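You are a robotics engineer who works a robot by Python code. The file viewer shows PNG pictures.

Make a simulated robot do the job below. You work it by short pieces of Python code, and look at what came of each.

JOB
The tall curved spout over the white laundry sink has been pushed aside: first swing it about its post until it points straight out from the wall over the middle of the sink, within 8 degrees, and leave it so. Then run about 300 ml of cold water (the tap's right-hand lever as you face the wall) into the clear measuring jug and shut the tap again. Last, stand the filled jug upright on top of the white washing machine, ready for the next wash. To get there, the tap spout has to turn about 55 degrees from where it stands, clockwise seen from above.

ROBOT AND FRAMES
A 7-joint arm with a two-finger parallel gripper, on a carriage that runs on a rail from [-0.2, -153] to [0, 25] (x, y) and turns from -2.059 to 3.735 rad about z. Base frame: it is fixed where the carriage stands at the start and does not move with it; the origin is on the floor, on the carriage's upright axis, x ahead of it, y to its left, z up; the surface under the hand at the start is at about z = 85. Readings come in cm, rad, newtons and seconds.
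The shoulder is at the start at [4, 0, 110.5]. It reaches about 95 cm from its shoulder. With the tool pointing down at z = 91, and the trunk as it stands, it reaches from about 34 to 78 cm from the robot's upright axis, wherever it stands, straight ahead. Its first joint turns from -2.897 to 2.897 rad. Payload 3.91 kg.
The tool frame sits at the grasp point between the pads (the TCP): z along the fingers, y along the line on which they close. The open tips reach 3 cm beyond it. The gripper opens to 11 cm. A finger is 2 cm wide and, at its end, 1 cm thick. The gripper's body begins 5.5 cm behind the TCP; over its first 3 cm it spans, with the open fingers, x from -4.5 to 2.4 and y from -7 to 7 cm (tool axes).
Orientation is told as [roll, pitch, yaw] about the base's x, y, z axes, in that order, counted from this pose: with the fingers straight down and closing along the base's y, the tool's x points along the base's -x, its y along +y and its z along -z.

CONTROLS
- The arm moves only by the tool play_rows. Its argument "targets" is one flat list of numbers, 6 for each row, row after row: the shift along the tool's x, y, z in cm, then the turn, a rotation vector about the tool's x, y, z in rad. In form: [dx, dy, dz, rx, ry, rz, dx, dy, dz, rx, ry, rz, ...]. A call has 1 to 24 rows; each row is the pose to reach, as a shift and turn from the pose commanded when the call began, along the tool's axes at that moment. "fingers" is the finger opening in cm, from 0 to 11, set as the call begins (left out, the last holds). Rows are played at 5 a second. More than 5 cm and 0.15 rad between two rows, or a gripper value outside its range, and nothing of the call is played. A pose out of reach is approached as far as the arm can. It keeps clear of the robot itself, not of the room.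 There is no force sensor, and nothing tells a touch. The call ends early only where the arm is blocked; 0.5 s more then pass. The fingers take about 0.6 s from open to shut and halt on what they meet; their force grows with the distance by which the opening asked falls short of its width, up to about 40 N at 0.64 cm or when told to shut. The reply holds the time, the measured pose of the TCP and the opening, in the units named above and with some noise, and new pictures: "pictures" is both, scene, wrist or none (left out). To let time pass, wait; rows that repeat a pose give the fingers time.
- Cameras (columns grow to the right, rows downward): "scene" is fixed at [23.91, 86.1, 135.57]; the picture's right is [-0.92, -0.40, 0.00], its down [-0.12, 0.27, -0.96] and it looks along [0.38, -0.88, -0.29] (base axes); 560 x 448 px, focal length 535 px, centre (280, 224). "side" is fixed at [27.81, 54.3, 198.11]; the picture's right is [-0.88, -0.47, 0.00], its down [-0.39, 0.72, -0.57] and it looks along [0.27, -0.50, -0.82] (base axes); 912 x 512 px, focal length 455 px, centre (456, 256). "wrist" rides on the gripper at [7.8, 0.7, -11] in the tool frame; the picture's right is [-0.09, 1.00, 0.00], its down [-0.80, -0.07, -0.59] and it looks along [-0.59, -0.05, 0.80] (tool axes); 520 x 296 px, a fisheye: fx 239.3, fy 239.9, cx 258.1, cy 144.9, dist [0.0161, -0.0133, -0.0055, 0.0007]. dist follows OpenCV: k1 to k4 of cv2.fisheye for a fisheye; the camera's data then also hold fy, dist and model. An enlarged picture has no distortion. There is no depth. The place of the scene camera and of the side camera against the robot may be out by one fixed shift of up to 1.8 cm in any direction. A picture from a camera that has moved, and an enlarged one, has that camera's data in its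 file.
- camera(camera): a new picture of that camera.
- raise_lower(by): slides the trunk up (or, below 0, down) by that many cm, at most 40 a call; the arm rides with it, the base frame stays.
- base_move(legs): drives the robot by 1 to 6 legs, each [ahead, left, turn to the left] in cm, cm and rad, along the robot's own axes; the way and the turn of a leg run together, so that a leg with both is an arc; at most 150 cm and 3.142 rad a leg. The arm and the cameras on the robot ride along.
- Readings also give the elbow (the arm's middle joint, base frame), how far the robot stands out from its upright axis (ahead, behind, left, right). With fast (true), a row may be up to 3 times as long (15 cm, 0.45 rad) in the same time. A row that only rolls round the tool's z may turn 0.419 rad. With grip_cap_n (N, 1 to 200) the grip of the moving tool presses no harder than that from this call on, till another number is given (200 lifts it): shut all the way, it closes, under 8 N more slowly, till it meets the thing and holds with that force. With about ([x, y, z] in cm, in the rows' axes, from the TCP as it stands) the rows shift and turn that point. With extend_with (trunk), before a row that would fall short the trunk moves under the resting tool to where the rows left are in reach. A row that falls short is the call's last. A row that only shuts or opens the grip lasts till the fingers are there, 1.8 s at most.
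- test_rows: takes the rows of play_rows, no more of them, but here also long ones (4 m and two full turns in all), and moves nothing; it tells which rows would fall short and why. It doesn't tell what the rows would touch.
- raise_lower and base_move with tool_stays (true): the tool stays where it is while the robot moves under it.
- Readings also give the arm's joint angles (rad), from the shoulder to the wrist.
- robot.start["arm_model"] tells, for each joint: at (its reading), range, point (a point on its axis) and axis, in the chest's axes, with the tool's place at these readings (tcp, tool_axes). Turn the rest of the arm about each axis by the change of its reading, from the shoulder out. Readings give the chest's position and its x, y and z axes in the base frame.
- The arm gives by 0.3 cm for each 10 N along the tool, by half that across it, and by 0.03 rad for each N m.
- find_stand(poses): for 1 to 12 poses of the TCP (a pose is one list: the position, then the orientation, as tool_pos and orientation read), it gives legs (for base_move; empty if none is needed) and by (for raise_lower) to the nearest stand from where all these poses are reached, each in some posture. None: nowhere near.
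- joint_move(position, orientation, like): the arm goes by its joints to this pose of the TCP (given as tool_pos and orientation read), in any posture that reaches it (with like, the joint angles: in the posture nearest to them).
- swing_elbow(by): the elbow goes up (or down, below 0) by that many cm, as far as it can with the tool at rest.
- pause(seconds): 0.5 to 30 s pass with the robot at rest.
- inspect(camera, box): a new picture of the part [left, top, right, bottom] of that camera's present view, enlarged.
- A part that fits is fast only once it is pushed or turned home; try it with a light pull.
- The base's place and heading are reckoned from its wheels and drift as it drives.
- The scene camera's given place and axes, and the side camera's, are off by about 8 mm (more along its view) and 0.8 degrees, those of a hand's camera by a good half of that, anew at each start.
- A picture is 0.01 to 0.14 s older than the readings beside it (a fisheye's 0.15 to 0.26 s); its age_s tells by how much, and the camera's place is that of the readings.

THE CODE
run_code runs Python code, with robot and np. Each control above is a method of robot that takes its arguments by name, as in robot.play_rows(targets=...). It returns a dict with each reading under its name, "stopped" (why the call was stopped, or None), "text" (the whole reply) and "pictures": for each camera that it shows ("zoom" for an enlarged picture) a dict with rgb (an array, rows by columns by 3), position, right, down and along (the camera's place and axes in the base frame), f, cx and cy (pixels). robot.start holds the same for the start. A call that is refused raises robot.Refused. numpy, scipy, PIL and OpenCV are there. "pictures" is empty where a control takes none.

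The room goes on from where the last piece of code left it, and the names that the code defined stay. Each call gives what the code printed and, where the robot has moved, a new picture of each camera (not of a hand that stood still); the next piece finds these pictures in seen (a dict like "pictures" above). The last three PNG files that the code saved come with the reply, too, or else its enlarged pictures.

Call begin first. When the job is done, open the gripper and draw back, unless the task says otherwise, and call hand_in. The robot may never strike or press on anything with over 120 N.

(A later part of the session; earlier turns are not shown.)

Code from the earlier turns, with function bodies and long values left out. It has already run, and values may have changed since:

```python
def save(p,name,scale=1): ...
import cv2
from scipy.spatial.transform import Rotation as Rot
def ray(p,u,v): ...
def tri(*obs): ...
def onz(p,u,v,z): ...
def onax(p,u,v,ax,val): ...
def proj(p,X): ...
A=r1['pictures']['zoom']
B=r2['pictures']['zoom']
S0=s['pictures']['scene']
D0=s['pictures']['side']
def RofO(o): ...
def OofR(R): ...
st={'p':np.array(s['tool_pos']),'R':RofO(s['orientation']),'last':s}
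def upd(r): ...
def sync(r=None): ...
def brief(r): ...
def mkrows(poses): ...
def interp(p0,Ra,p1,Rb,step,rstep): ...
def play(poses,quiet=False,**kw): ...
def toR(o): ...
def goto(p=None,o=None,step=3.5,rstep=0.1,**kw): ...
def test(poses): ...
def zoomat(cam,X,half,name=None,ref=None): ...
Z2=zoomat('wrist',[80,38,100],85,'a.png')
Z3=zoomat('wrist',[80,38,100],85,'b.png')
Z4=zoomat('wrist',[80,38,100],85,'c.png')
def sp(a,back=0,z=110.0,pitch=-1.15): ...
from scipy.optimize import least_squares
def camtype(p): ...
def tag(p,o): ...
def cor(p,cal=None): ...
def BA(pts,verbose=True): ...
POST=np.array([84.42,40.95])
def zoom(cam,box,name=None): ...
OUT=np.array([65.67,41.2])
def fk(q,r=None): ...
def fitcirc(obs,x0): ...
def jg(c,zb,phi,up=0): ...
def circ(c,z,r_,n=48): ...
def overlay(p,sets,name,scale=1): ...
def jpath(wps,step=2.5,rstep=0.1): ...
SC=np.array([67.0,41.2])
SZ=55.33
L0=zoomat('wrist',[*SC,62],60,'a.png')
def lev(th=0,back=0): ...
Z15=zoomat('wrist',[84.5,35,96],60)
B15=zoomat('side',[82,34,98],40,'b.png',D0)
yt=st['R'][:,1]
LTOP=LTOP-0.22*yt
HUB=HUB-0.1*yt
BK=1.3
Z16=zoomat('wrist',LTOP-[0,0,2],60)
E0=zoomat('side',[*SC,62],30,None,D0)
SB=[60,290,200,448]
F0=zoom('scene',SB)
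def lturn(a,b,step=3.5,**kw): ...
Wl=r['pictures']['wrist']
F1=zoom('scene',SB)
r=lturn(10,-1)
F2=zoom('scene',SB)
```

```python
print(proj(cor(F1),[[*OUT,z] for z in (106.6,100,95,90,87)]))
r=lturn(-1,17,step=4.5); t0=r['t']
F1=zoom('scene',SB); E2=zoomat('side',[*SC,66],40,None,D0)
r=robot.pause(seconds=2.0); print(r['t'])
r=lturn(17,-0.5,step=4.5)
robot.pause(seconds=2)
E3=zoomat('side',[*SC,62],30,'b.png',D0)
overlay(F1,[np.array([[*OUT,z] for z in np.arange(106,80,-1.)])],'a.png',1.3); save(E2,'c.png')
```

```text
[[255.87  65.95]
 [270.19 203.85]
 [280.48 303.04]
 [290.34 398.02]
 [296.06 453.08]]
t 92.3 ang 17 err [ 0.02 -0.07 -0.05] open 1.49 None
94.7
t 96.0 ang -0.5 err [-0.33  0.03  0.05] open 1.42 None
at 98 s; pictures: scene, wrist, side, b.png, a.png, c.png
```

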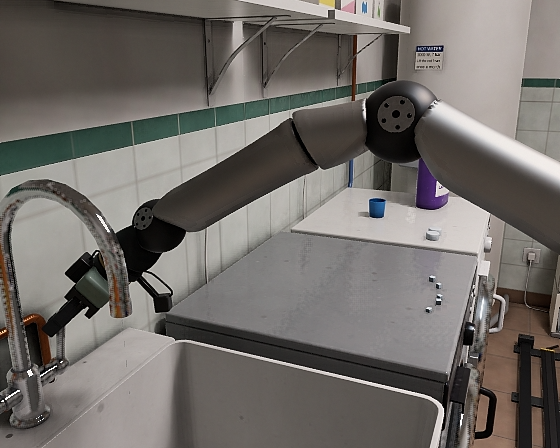

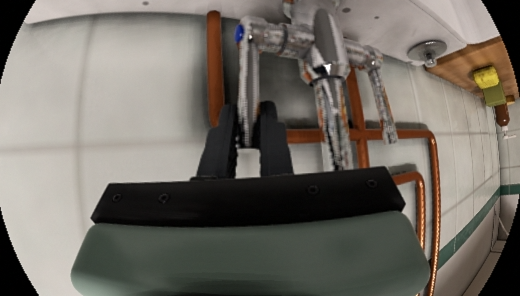

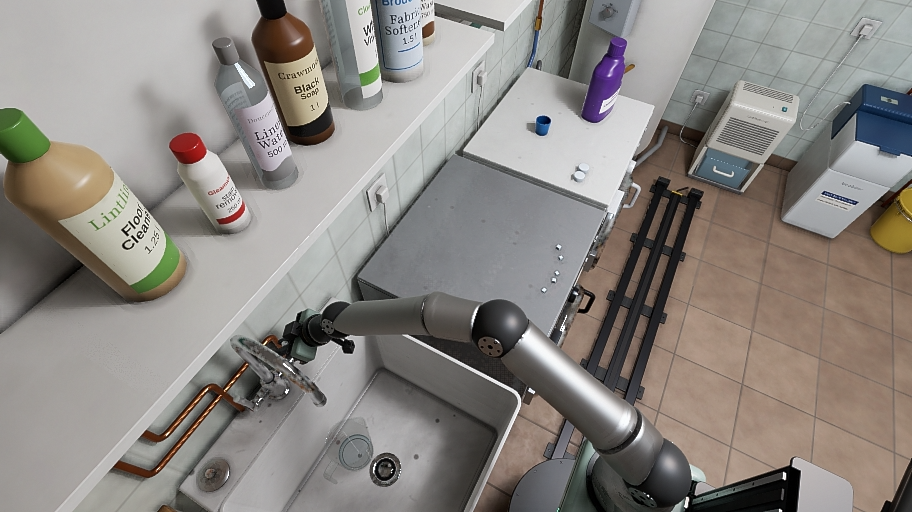

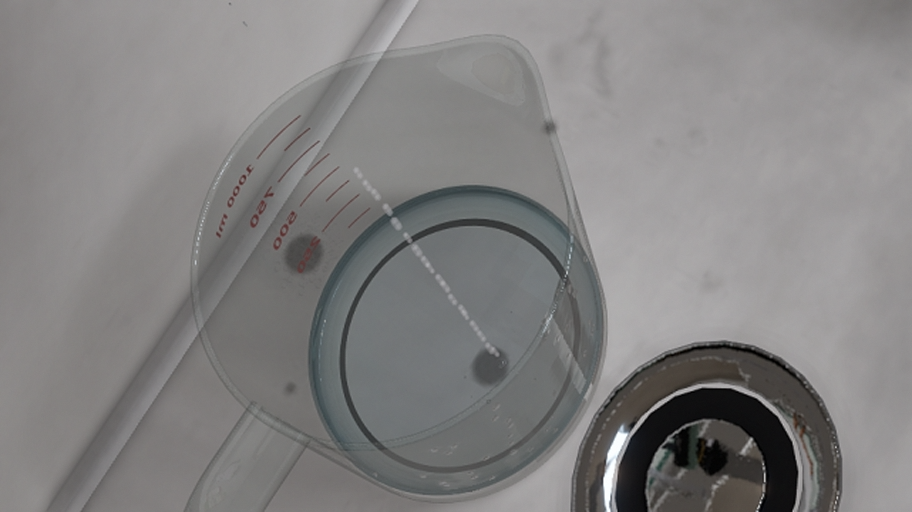

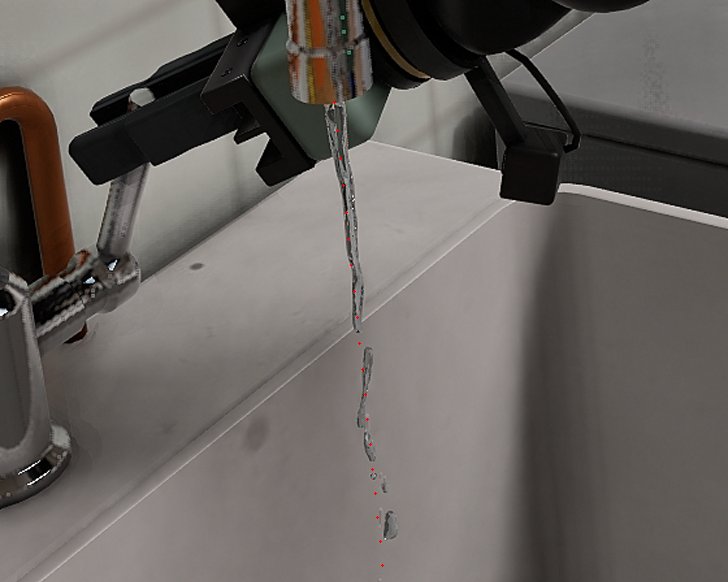

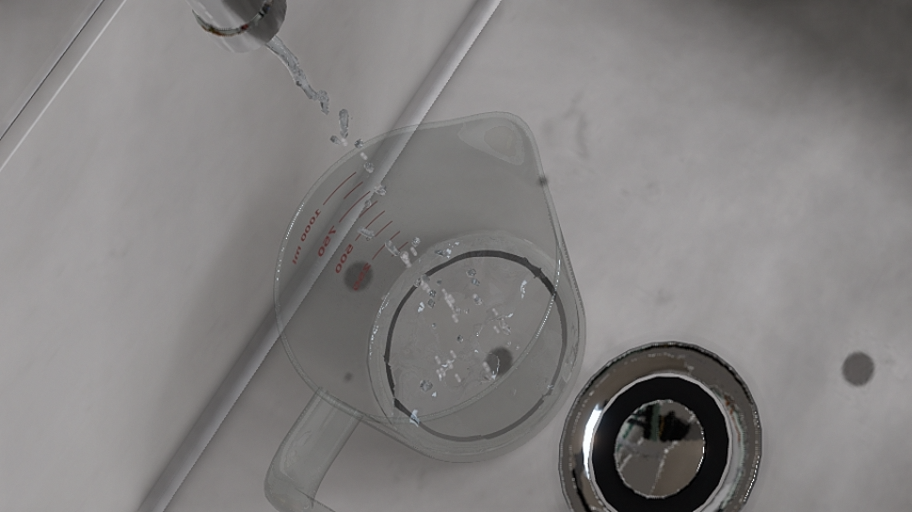

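```python
robot.pause(seconds=2)
E4=zoomat('side',[*SC,62],30,None,D0); F2=zoom('scene',SB,'c.png')
cE=cor(E0)
rp=np.array([onz(cE,*uv,SZ+0.05)[:2] for uv in [(343,360),(475,223),(578,335),(450,472),(385,257),(545,425)]])
so=least_squares(lambda x:np.linalg.norm(rp-x[:2],axis=1)-x[2],[67,41,4]); print(so.x,so.fun); EC=so.x[:2]
def rin(h): return 4.62+0.072*h
def hof(p,c,z0,u,v,rf=rin):
    q=cor(p)
    from scipy.optimize import brentq
    f=lambda h:np.linalg.norm(onz(q,u,v,z0+h)[:2]-c)-rf(h)
    hs=np.linspace(-2,16,181); fs=np.array([f(h) for h in hs]); i=np.where(fs[:-1]*fs[1:]<0)[0]
    return [round(brentq(f,hs[k],hs[k+1]),2) for k in i]
for nm,uv in [('125',(358,218)),('250',(339,212)),('375',(337,190)),('500',(319,184)),('750',(298,159)),('1000',(277,135))]: print(nm,hof(E0,EC,SZ,*uv))
crop=lambda p:cv2.resize(p['rgb'][130:330,270:470].astype(np.uint8),None,fx=3.5,fy=3.5,interpolation=cv2.INTER_CUBIC)
save(np.hstack([crop(E0),crop(E4)]),'a.png'); save(E4,'b.png')
```

```text
[67.42 41.19  4.06] [-0.05 -0.05 -0.03 -0.01  0.09  0.05]
125 [3.14]
250 [4.69]
375 [6.2]
500 [7.63]
750 [10.35]
1000 [12.92]
at 104 s; pictures: scene, wrist, side, c.png, a.png, b.png
```

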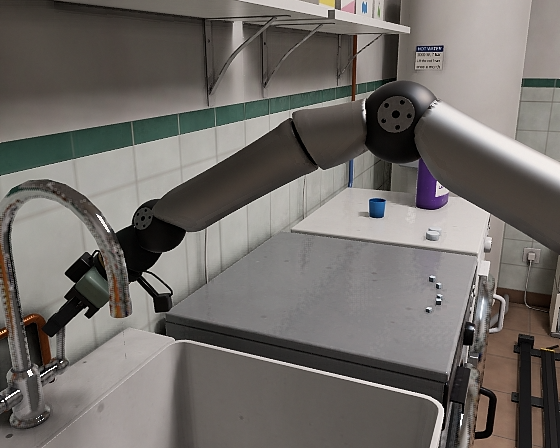

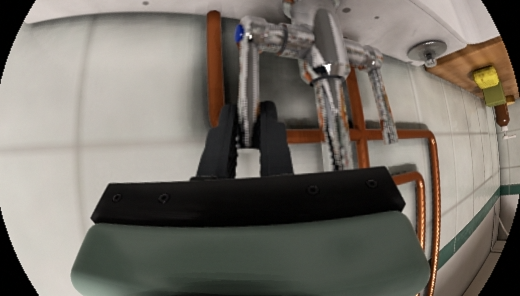

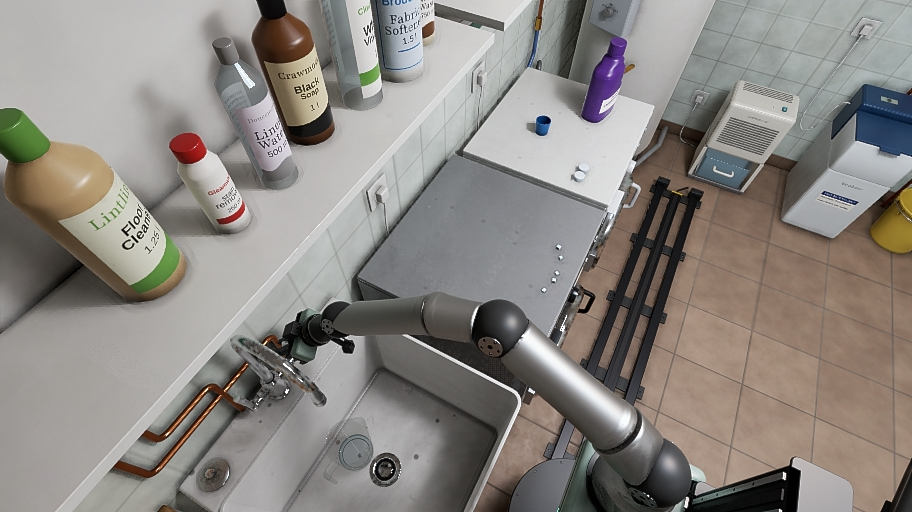

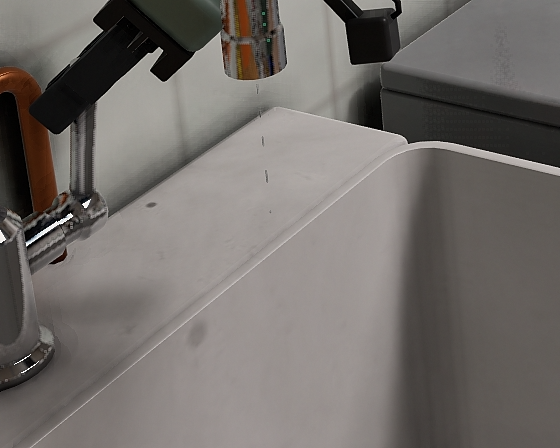

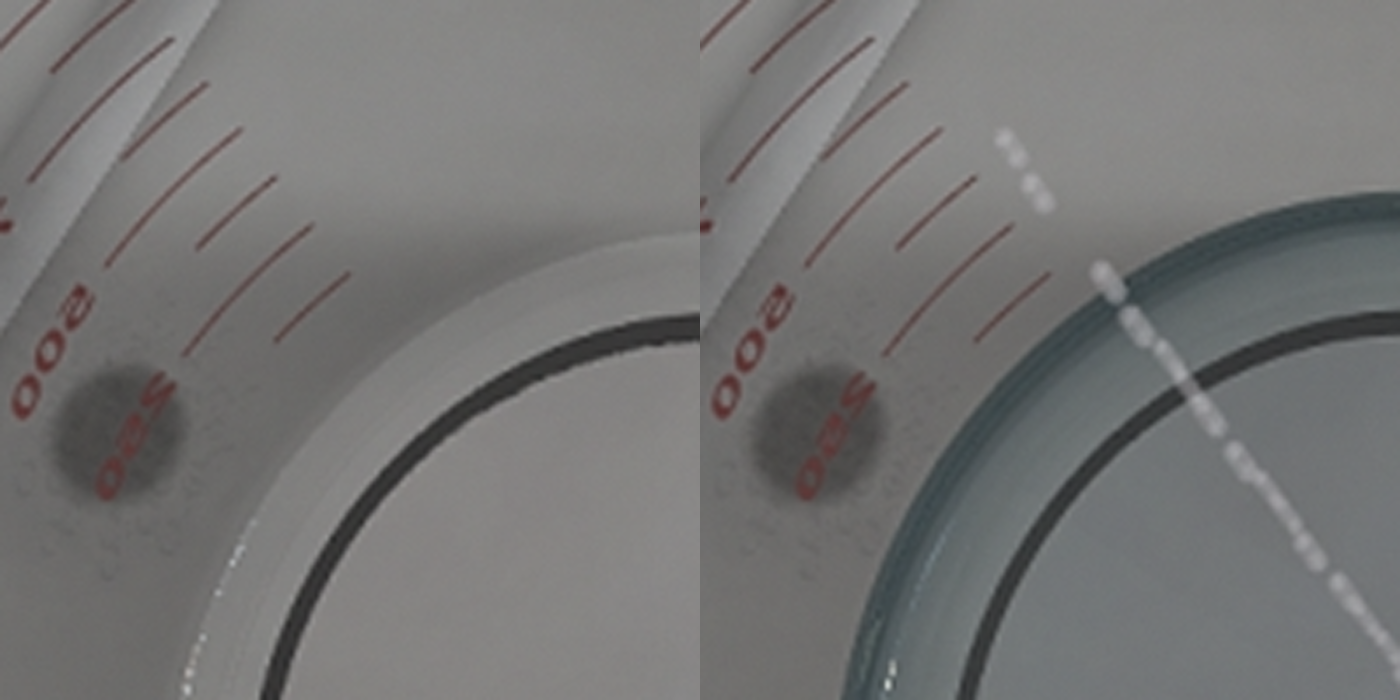

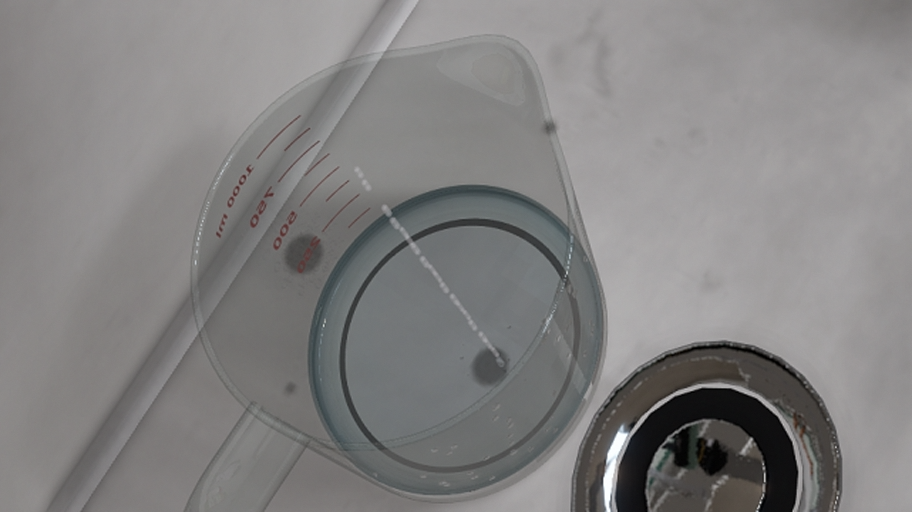

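```python
LB=[40,300,140,380]
ims=[]
def levpic():
    return zoom('scene',LB)['rgb']
ims.append(levpic())
prev=-0.5
for a in (-2,-3.5,-5):
    r=lturn(prev,a); prev=a; print(r['orientation'],OofR(st['R']))
    robot.pause(seconds=1.0)
    ims.append(levpic())
save(np.vstack([np.hstack(ims[:2]),np.hstack(ims[2:])]),'a.png')
E5=zoomat('side',[*SC,62],30,'b.png',D0)
```

```text
t 108.7 ang -2 err [-0.15  0.06 -0.03] open 1.41 None
[0.045, -0.814, 0.416] [ 0.02 -0.82  0.43]
t 110.1 ang -3.5 err [-0.38  0.06 -0.02] open 1.41 None
[0.061, -0.793, 0.411] [ 0.04 -0.79  0.42]
t 111.8 ang -5 err [-0.36 -0.1   0.01] open 1.38 None
[0.079, -0.763, 0.396] [ 0.05 -0.77  0.41]
at 113 s; pictures: scene, wrist, side, a.png, b.png
```

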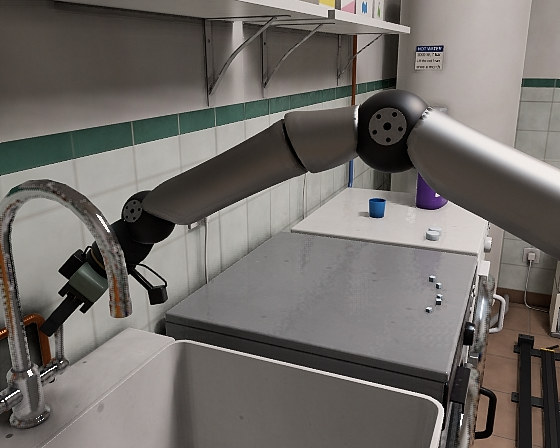

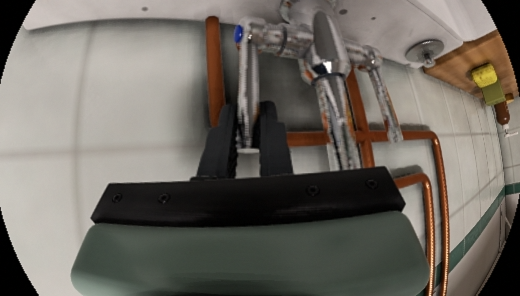

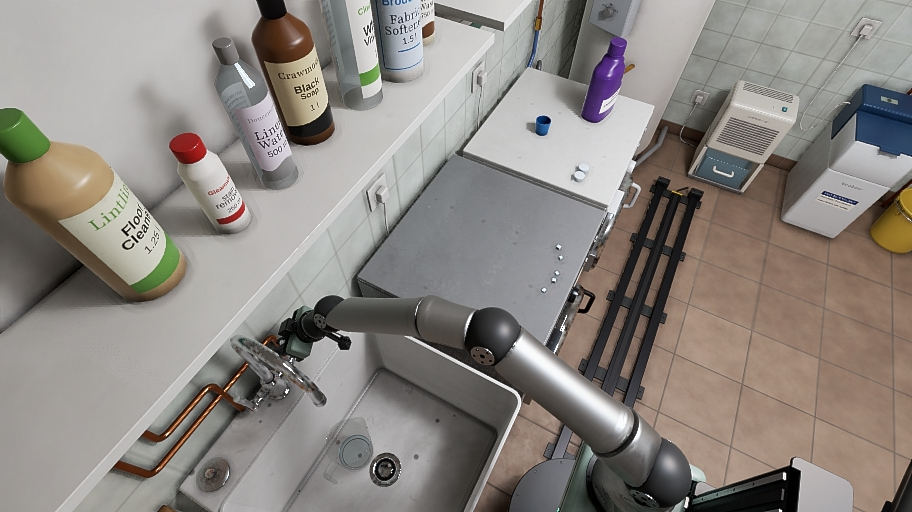

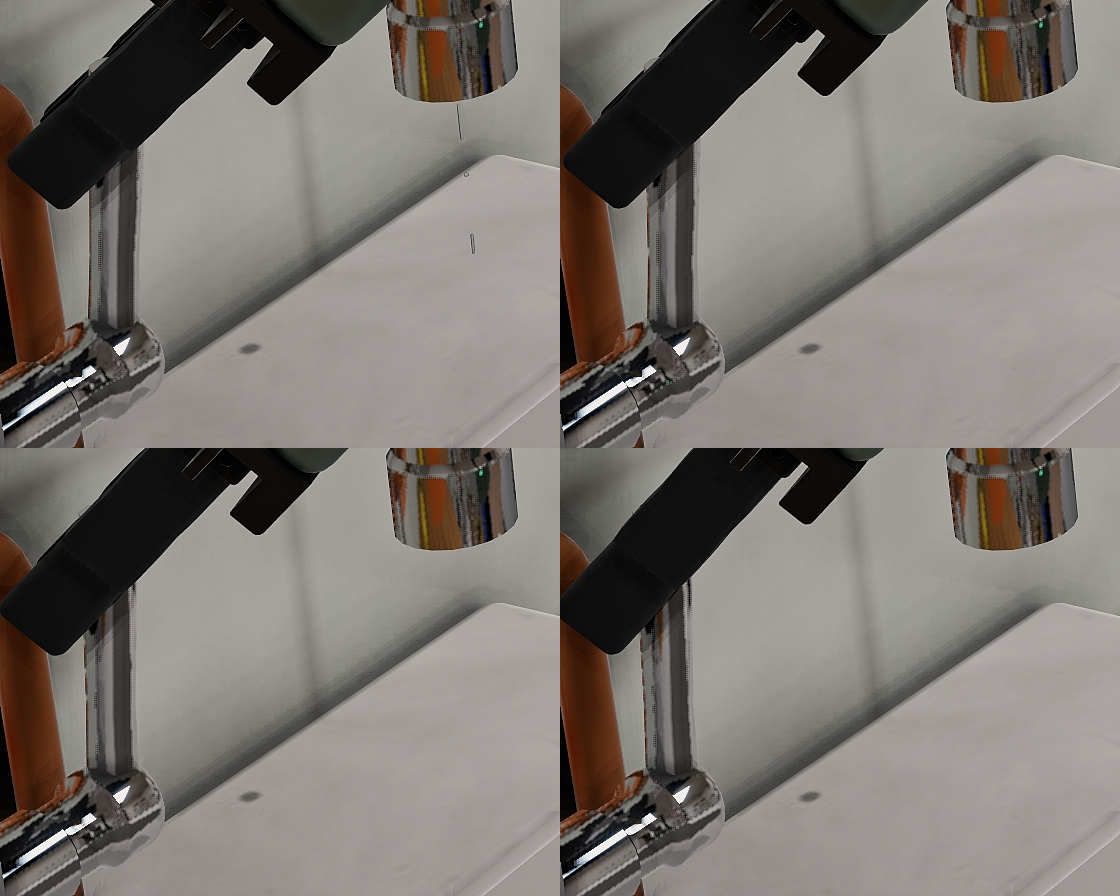

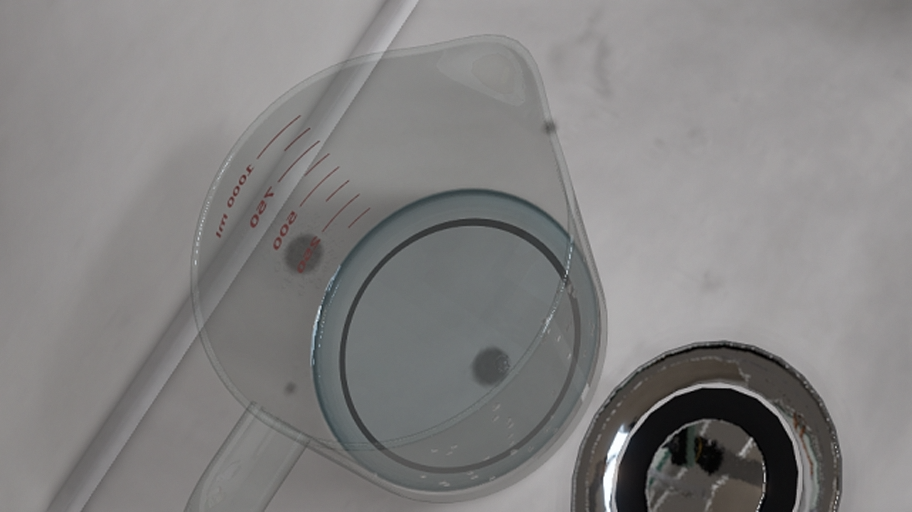

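```python
from scipy.ndimage import map_coordinates,gaussian_filter
def ringfit(p,c0,z0,r0=4.0):
    q=cor(p); g=gaussian_filter(p['rgb'].astype(float).mean(2),0.8); out=[]
    for t in np.linspace(0,2*np.pi,90,endpoint=False):
        rr=np.linspace(r0-0.6,r0+0.6,61); X=np.stack([c0[0]+rr*np.cos(t),c0[1]+rr*np.sin(t),np.full(61,z0)],1)
        uv=proj(q,X); val=map_coordinates(g,[uv[:,1],uv[:,0]],order=1)
        w=np.clip((np.percentile(val,70)+val.min())/2-val,0,None); out.append((X[:,:2]*w[:,None]).sum(0)/w.sum())
    out=np.array(out); so=least_squares(lambda x:np.linalg.norm(out-x[:2],axis=1)-x[2],[*c0,r0],loss='soft_l1',f_scale=0.03); return so.x,np.std(so.fun)
print(ringfit(E0,EC,SZ)); EC=ringfit(E0,EC,SZ)[0][:2]
def blue(p):
    a=p['rgb'].astype(float); return gaussian_filter(((a[...,2]+a[...,1])/2-a[...,0])/(a.mean(2)+5),1.0)
def wedge(p,thr=0.035):
    b=blue(p); m=(b>thr).astype(np.uint8); m=cv2.morphologyEx(m,cv2.MORPH_OPEN,np.ones((3,3)));m=cv2.morphologyEx(m,cv2.MORPH_CLOSE,np.ones((7,7)))
    cs,_=cv2.findContours(m,cv2.RETR_EXTERNAL,cv2.CHAIN_APPROX_NONE); return max(cs,key=cv2.contourArea)[:,0,:].astype(float)
def farfit(p,c,z0,pts_):
    q=cor(p); o=q['position']; away=c-o[:2]; away/=np.linalg.norm(away)
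    f=lambda x,P_:np.array([np.linalg.norm(onz(q,u,v,z0+x[0])[:2]-c)-x[1] for u,v in P_])
    ang=np.array([((lambda e:e@away/np.linalg.norm(e))(onz(q,u,v,z0+2)[:2]-c)) for u,v in pts_])
    res=[]
    for lim in (-0.2,-1.1):
        P_=pts_[ang>lim][::4]; so=least_squares(f,[2,4.7],args=(P_,),loss='soft_l1',f_scale=0.03); res.append((so.x,round(float(np.std(so.fun)),3)))
    return res
for nm,E in (('E3',E3),('E4',E4),('E5',E5)):
    e=wedge(E); print(nm,farfit(E,EC,SZ,e))
b=blue(E5); save(np.clip(b*1500+60,0,255),'a.png')
# true heights of the marks, from the close wrist views
for nm,uvL,uvG in [('125',(196,286.5),None),('250',(205,316),None),('375',(198,344),None),('500',(206,374),None),('750',(207,433),None),('1000',(208,492),None)]:
    rc=ringfit(L0,SC,SZ)[0]
    print(nm,hof(L0,rc[:2],SZ,*uvL,rf=lambda h:4.8+0.072*h),hof(L0,rc[:2],SZ,*uvL))
print(rc)
```

```text
(array([67.42, 41.18,  4.03]), np.float64(0.011096233376226497))
E3 [(array([1.52, 4.91]), 0.031), (array([1.31, 4.96]), 0.042)]
E4 [(array([1.57, 4.91]), 0.031), (array([1.35, 4.96]), 0.041)]
E5 [(array([1.43, 4.84]), 0.377), (array([1.94, 4.71]), 0.875)]
125 [2.29, 12.7] [2.46, 12.5]
250 [3.83, 13.93] [3.99, 13.74]
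375 [5.33, 14.93] [5.49, 14.75]
500 [6.79] [6.93, 15.87]
750 [9.56] [9.69]
1000 [12.13] [12.24]
[67.11 41.09  3.95]
at 113 s; pictures: a.png
```

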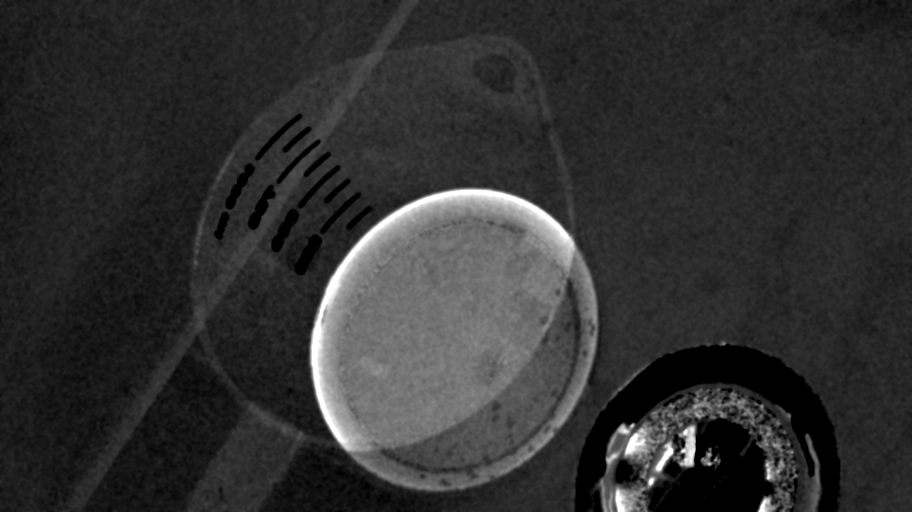

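```python
def level(p,c,z0,name=None):
    q=cor(p); b=blue(p); away=c-q['position'][:2]; a_=np.arctan2(away[1],away[0]); out=[]
    for t in a_+np.radians(np.arange(-110,111,4)):
        rr=np.linspace(3.5,8.5,251); X=np.stack([c[0]+rr*np.cos(t),c[1]+rr*np.sin(t),np.full(251,z0)],1)
        uv=proj(q,X); val=map_coordinates(b,[uv[:,1],uv[:,0]],order=1)
        pk=val.max(); idx=np.where(val>max(0.04,pk/2))[0]
        if len(idx) and pk>0.06: out.append(uv[idx[-1]])
    out=np.array(out)
    f=lambda x:np.array([np.linalg.norm(onz(q,u,v,z0+x[0])[:2]-c)-x[1] for u,v in out])
    so=least_squares(f,[2,4.8],loss='cauchy',f_scale=0.03)
    so2=least_squares(lambda x:f([x[0],4.74+0.072*x[0]]),[2],loss='cauchy',f_scale=0.03)
    if name: overlay(p,[circ(c,z0+so.x[0],so.x[1],90)],name)
    return so.x,so2.x,np.median(abs(so.fun)),len(out)
def ml(h): return float(np.interp(h,[0.69,2.29,3.83,5.33,6.79],[0,125,250,375,500]))
print(level(E5,EC,SZ))
r=lturn(-5,17,step=4.5); t0=r['t']
F1=zoom('scene',LB,'c.png')
r=robot.pause(seconds=7.0); print(r['t'])
r=lturn(17,-4.5,step=4.5)
robot.pause(seconds=6)
E6=zoomat('side',[*SC,62],30,None,D0); lv=level(E6,EC,SZ,'b.png'); print(lv,ml(lv[0][0]),ml(lv[1][0]))
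zoom('scene',LB,'a.png');
```

```text
(array([1.37, 4.82]), array([1.31]), np.float64(0.008558964494569388), 48)
t 114.2 ang 17 err [0.08 0.03 0.05] open 1.47 None
121.7
t 123.1 ang -4.5 err [-0.24  0.04 -0.03] open 1.39 None
(array([2.8 , 4.92]), array([2.72]), np.float64(0.012326814665081898), 48) 166.108604401631 159.83024227687025
at 129 s; pictures: scene, wrist, side, c.png, b.png, a.png
```

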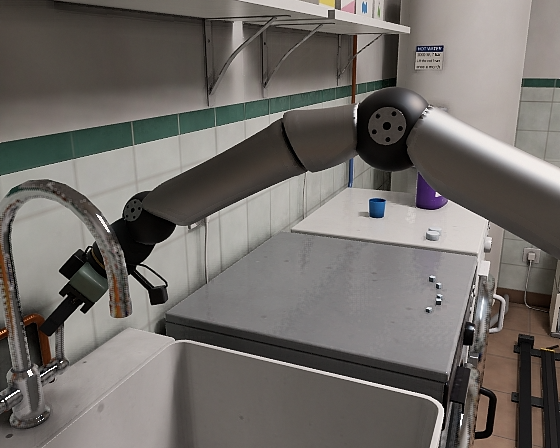

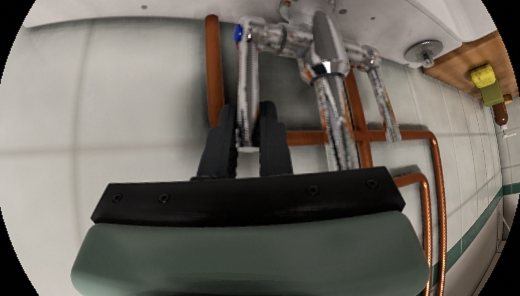

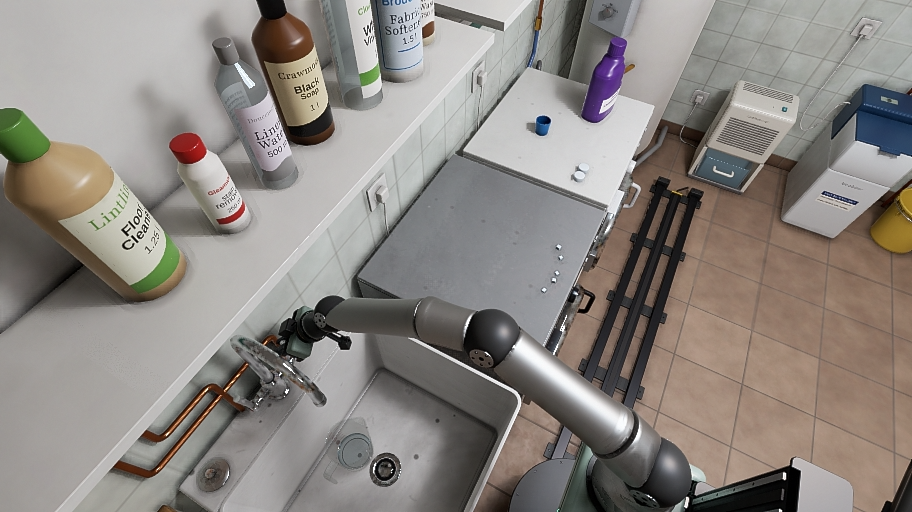

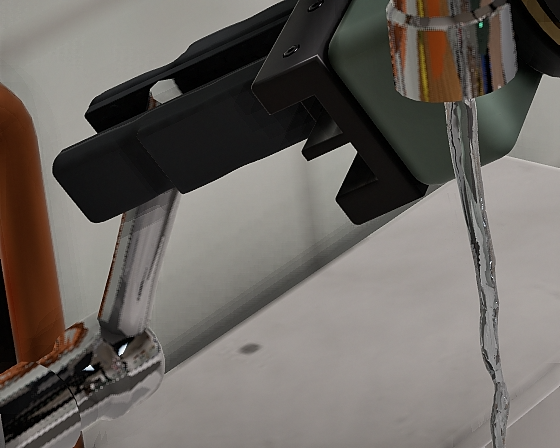

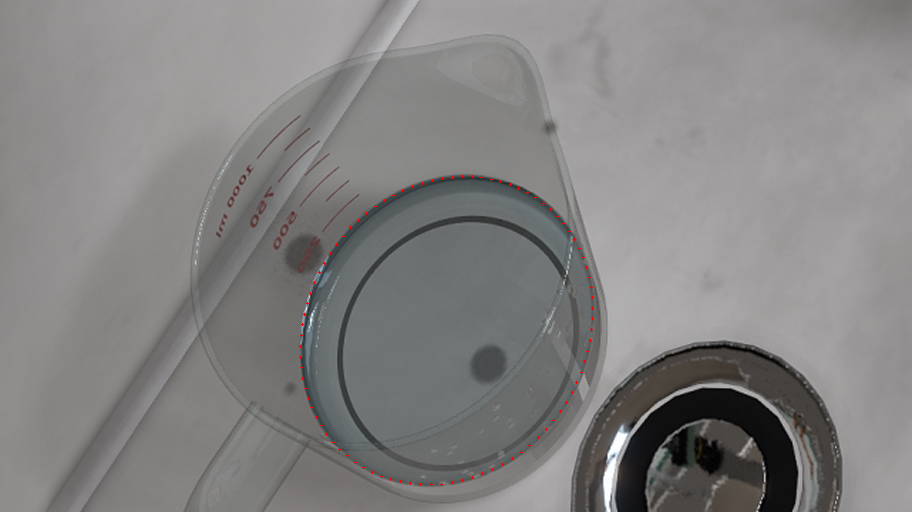

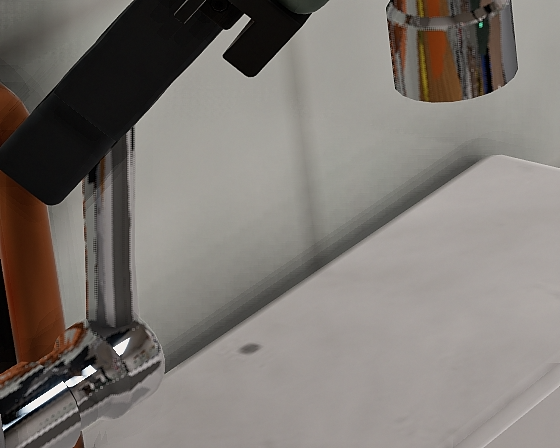

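```python
r=lturn(-4.5,17,step=4.5); t0=r['t']
F1=zoom('scene',LB,'c.png')
r=robot.pause(seconds=8.2); print(r['t'])
r=lturn(17,-5,step=4.5)
robot.pause(seconds=6)
E7=zoomat('side',[*SC,62],30,None,D0); lv=level(E7,EC,SZ,'b.png'); print(lv,ml(lv[0][0]),ml(lv[1][0]))
zoom('scene',LB,'a.png');
```

```text
t 130.6 ang 17 err [0.14 0.11 0.22] open 1.48 None
139.2
t 140.8 ang -5 err [-0.26  0.12  0.11] open 1.37 None
(array([4.44, 5.04]), array([4.36]), np.float64(0.008582553271015758), 48) 300.9311491249045 294.5473468950664
at 147 s; pictures: scene, wrist, side, c.png, b.png, a.png
```

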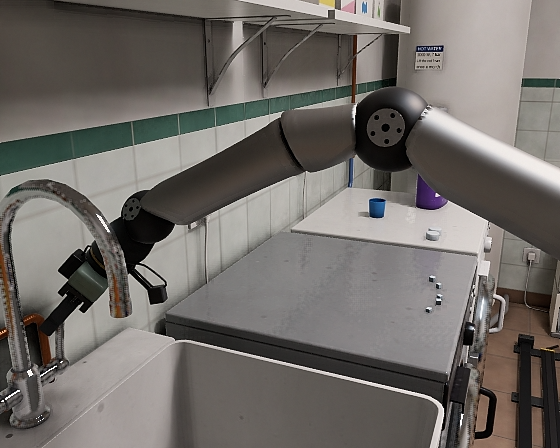

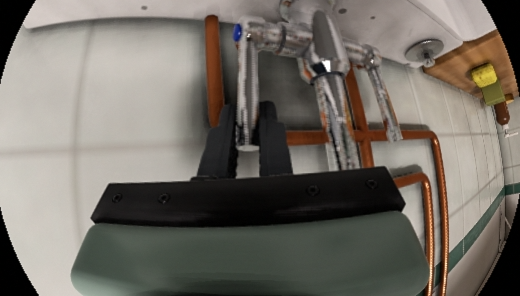

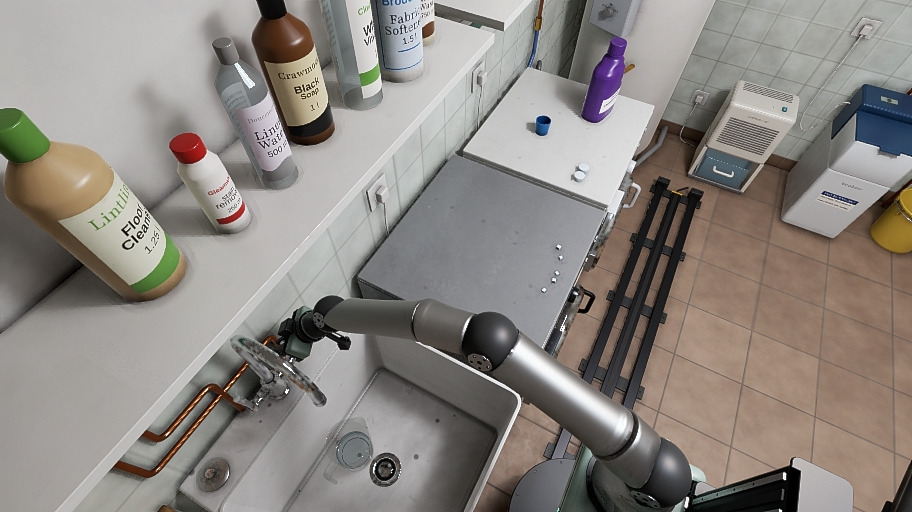

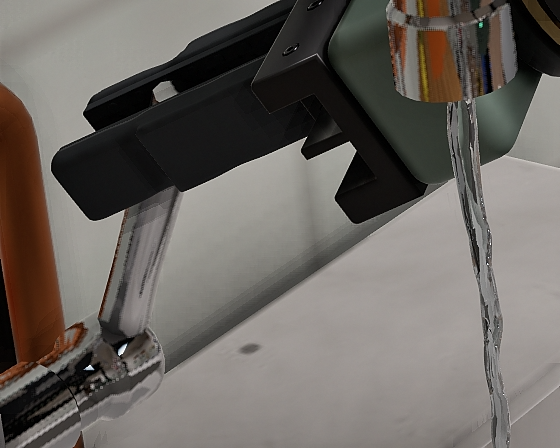

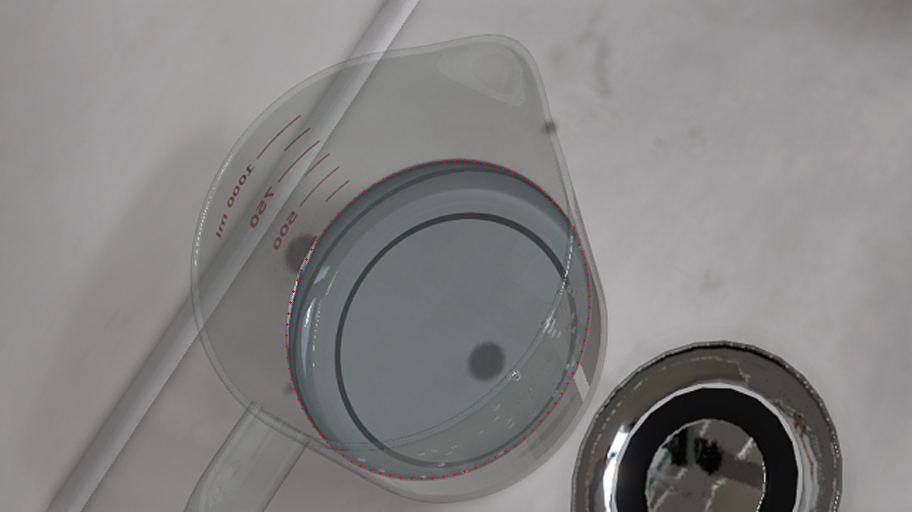

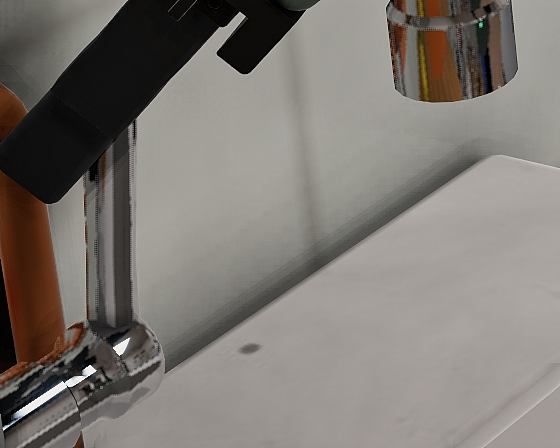

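```python
r=goto(fingers=2.5); r=goto(pictures='wrist')
zoomat('wrist',LTOP-[0,0,2],60,'c.png')
r=goto(*lev(-3,2.0),step=0.5)
r=goto(*lev(-2,5.0),step=1.0)
r=goto(*lev(0,9),step=2,fingers=4)
B16=zoomat('side',[82,34,98],40,None,D0)
Z17=zoomat('wrist',[84.5,35,96],60)
save(np.hstack([B15['rgb'][150:400,300:520],B16['rgb'][150:400,300:520]]),'a.png',2.5)
A2=zoom('scene',[0,150,200,448])
save(np.hstack([A['rgb'][220:360,40:140],A2['rgb'][220:360,40:140]]),'b.png',5)
```

```text
t 147.4 pos [84.41, 33.27, 99.03] ori [0.055, -0.772, 0.413] open 2.41 elbow [38.54, 22.29, 127.1] q [0.052, 1.028, 0.208, 1.042, 0.421, 0.415, -0.773] stopped None
t 147.7 pos [84.4, 33.28, 99.02] ori [0.051, -0.774, 0.419] open 2.41 elbow [38.54, 22.29, 127.1] q [0.051, 1.028, 0.206, 1.045, 0.419, 0.412, -0.773] stopped None
t 148.6 pos [83.68, 33.07, 99.46] ori [0.03, -0.806, 0.429] open 2.41 elbow [37.87, 21.04, 128.6] q [0.084, 0.991, 0.253, 1.126, 0.429, 0.34, -0.82] stopped None
t 150.2 pos [81.68, 32.03, 101.47] ori [0.02, -0.818, 0.434] open 2.41 elbow [36.11, 19.85, 130.91] q [0.141, 0.911, 0.309, 1.25, 0.438, 0.293, -0.864] stopped None
t 151.3 pos [78.79, 30.81, 104.07] ori [0.005, -0.846, 0.446] open 3.97 elbow [33.64, 17.87, 133.96] q [0.236, 0.808, 0.398, 1.408, 0.452, 0.225, -0.92] stopped None
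at 151 s; pictures: scene, wrist, side, c.png, a.png, b.png
```

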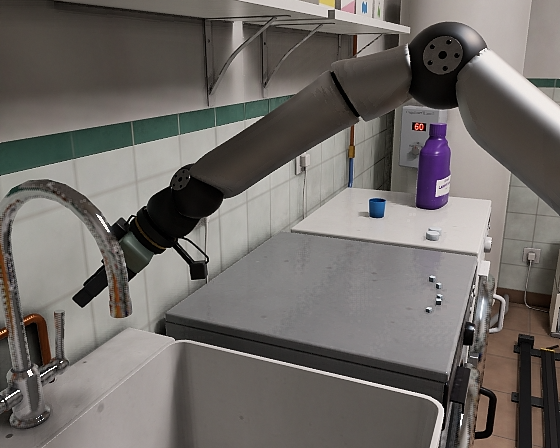

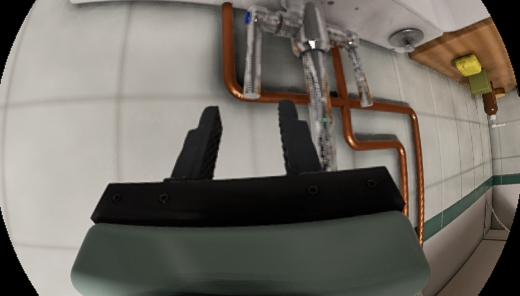

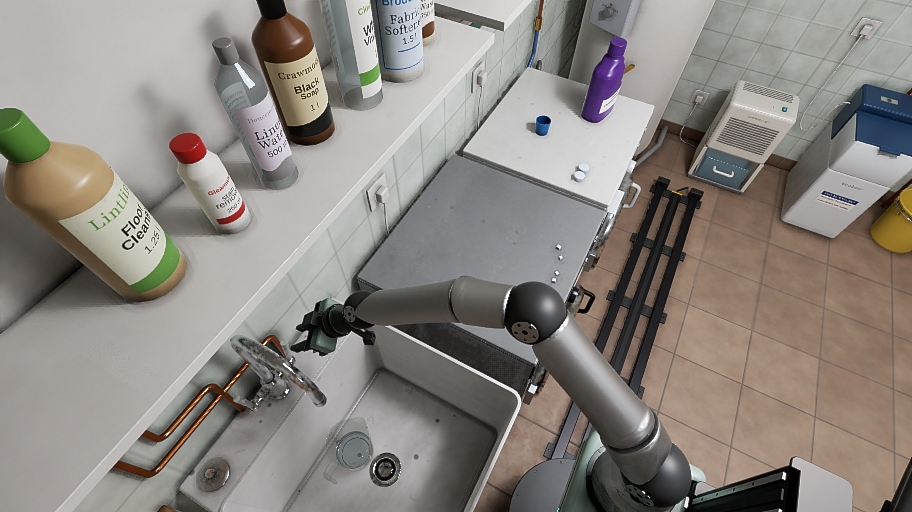

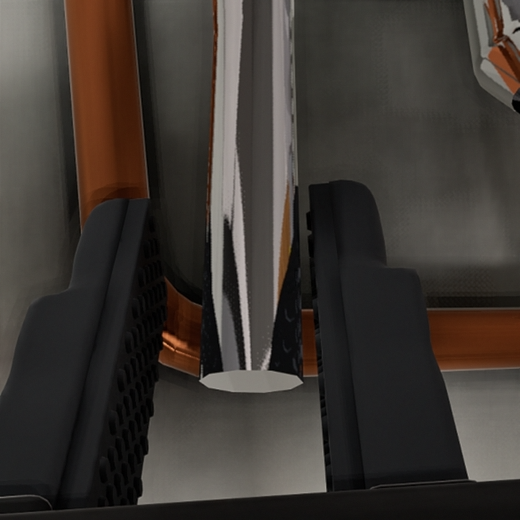

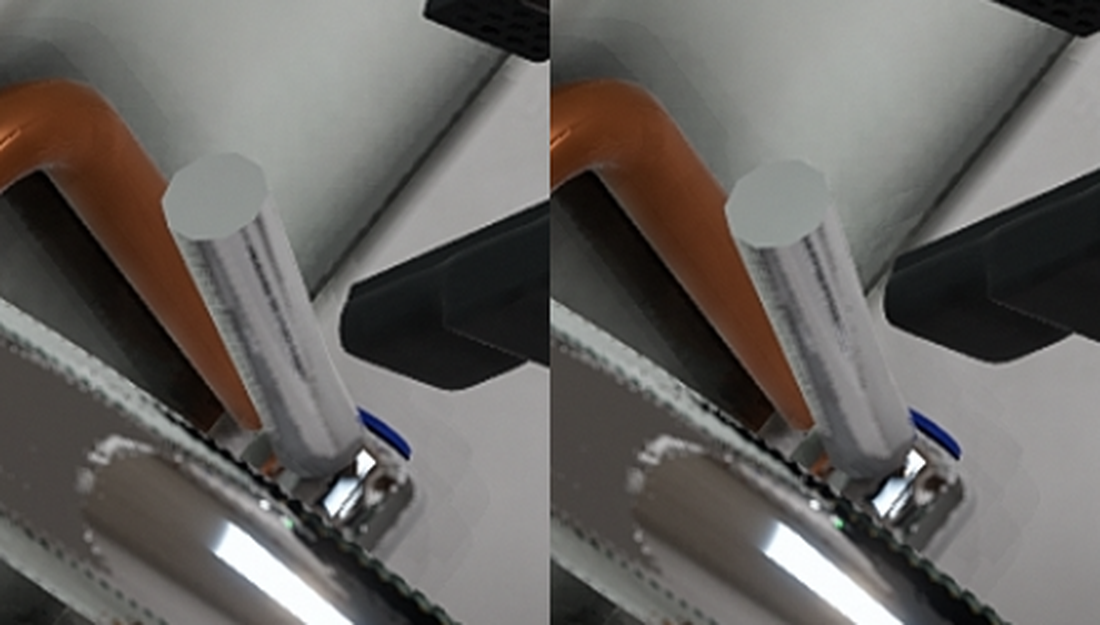

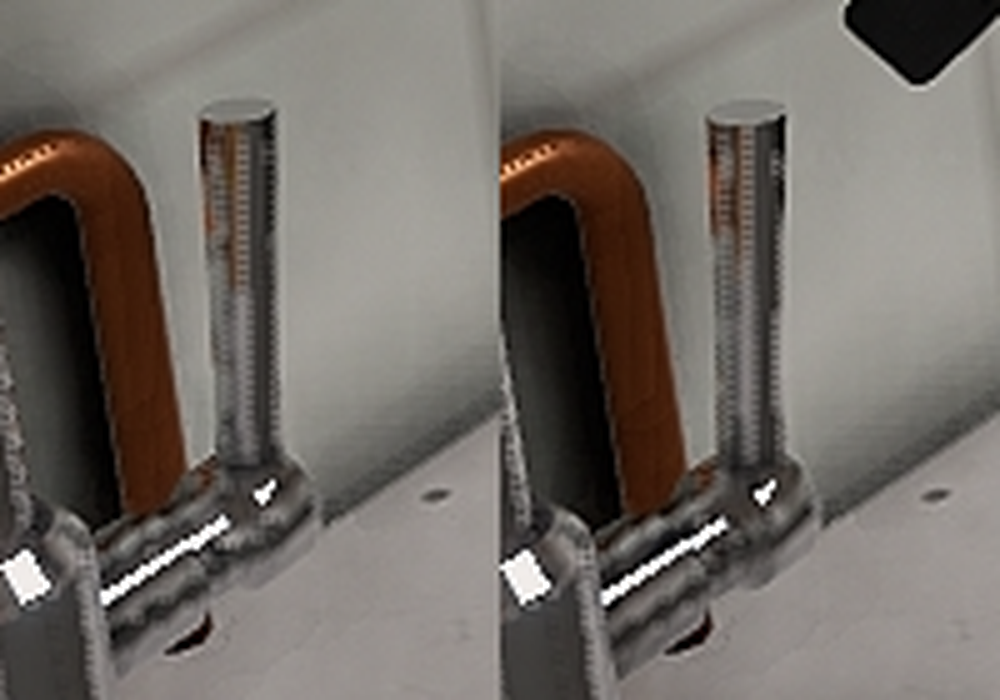

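```python
g=lambda p:cv2.cvtColor(p['rgb'].astype(np.uint8),cv2.COLOR_RGB2GRAY)
T=g(B15)[208:250,362:410]
def ltop(p):
    m=cv2.matchTemplate(g(p)[198:265,350:425],T,cv2.TM_CCOEFF_NORMED); _,mx,_,loc=cv2.minMaxLoc(m); return loc[0]-12,loc[1]-10,round(mx,2)
print(ltop(B15),ltop(B16))
Rl=RofO([0,-0.85,0.45]); u=(LTOP-HUB)/np.linalg.norm(LTOP-HUB)
Ec=LTOP-1.5*u-0.68*np.array([np.cos(0.45),np.sin(0.45),0]); Pc=Ec-3*Rl[:,2]+0.9*Rl[:,0]
goto(fingers=0,grip_cap_n=10)
goto(Pc+[-2,0,0],Rl,step=1.5)
ims=[]
for dx in (-0.8,-0.5,-0.25,0.0,0.2,0.4):
    r=goto(Pc+[dx,0,0],Rl,quiet=True); r=goto(quiet=True)
    Bx=zoomat('side',[82,34,98],40,None,D0); lt=ltop(Bx); ims.append(Bx['rgb'][170:340,320:520])
    print(dx,np.array(r['tool_pos'])-st['p'],lt)
    if lt[0]<=0 and lt[1]<=0: break
save(np.hstack(ims),'a.png',1.5); zoomat('scene',[82,34,98],45,'b.png',S0);
```

```text
(0, 0, 1.0) (5, 3, 0.97)
t 153.8 pos [78.74, 30.82, 104.06] ori [0.006, -0.844, 0.449] open 0.0 elbow [33.55, 17.4, 134.22] q [0.236, 0.808, 0.4, 1.407, 0.45, 0.227, -0.92] stopped None
t 155.1 pos [79.36, 32.26, 99.61] ori [0.004, -0.845, 0.448] open 0.0 elbow [35.56, 17.52, 131.69] q [0.223, 0.899, 0.424, 1.386, 0.438, 0.155, -0.941] stopped None
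-0.8 [-0.02  0.08 -0.06] (5, 3, 0.66)
-0.5 [-0.18 -0.03 -0.13] (0, -10, 0.61)
at 157 s; pictures: scene, wrist, side, a.png, b.png
```

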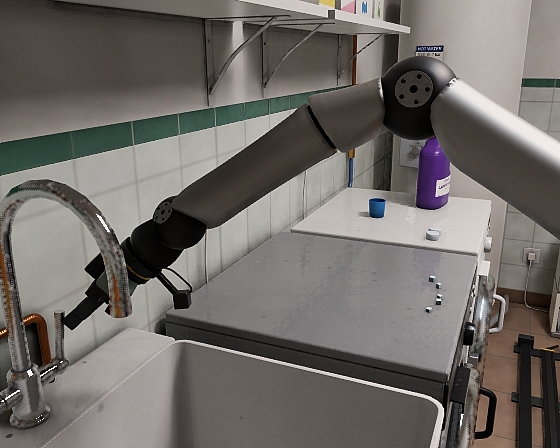

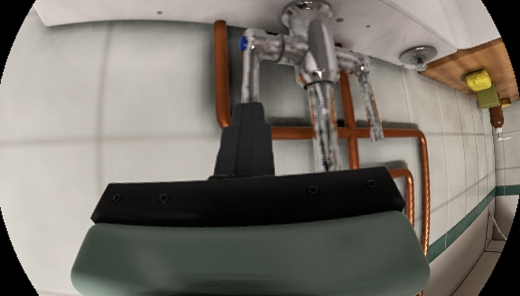

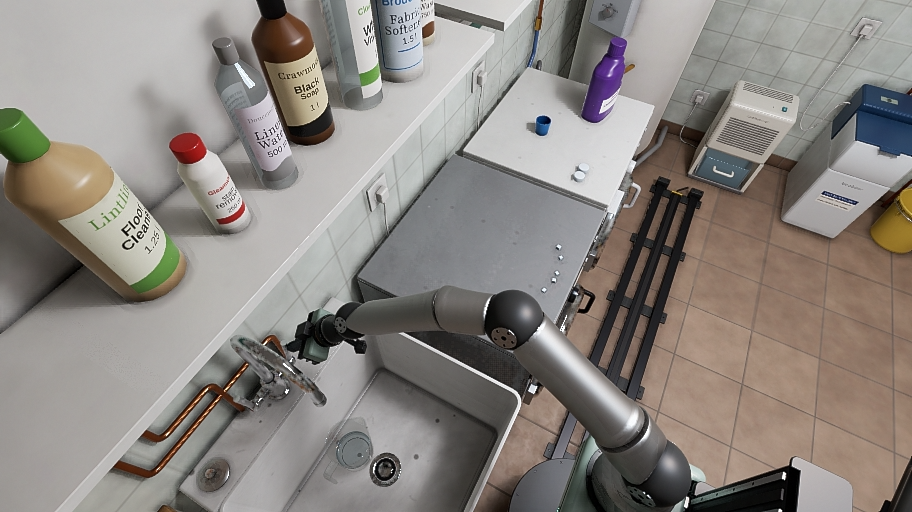

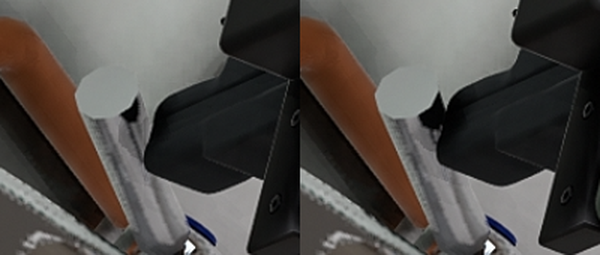

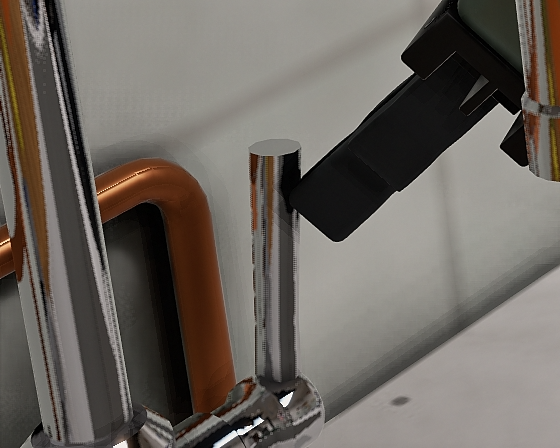

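```python
T=B15['rgb'][206:238,358:388].astype(np.uint8)
def ltop(p):
    m=cv2.matchTemplate(np.ascontiguousarray(p['rgb'][198:248,348:400].astype(np.uint8)),T,cv2.TM_CCOEFF_NORMED); _,mx,_,loc=cv2.minMaxLoc(m); return loc[0]-10,loc[1]-8,round(mx,2)
print(ltop(B15),ltop(B16),ltop(Bx))
ims=[B15['rgb'][170:340,320:520]]
for dx in (-0.25,0.0,0.2,0.4,0.6):
    r=goto(Pc+[dx,0,0],Rl,quiet=True); r=goto(quiet=True)
    Bx=zoomat('side',[82,34,98],40,None,D0); lt=ltop(Bx); ims.append(Bx['rgb'][170:340,320:520])
    print(dx,np.array(r['tool_pos'])-st['p'],lt)
    if lt[0]<=0 and lt[1]<=0: break
goto(Pc+[-2.5,-0.5,0.3],Rl,step=1.0)
Bx=zoomat('side',[82,34,98],40,None,D0); print('after',ltop(Bx)); ims.append(Bx['rgb'][170:340,320:520])
save(np.hstack(ims),'a.png',1.3)
```

```text
(0, 0, 1.0) (5, 3, 0.98) (5, 3, 0.97)
-0.25 [-0.12  0.16 -0.14] (2, 1, 0.97)
0.0 [-0.32  0.01 -0.07] (0, 0, 0.97)
t 159.7 pos [79.06, 31.71, 99.83] ori [0.005, -0.847, 0.449] open 0.0 elbow [35.04, 17.06, 132.02] q [0.244, 0.888, 0.44, 1.407, 0.431, 0.15, -0.944] stopped None
after (0, 0, 1.0)
at 160 s; pictures: scene, wrist, side, a.png
```

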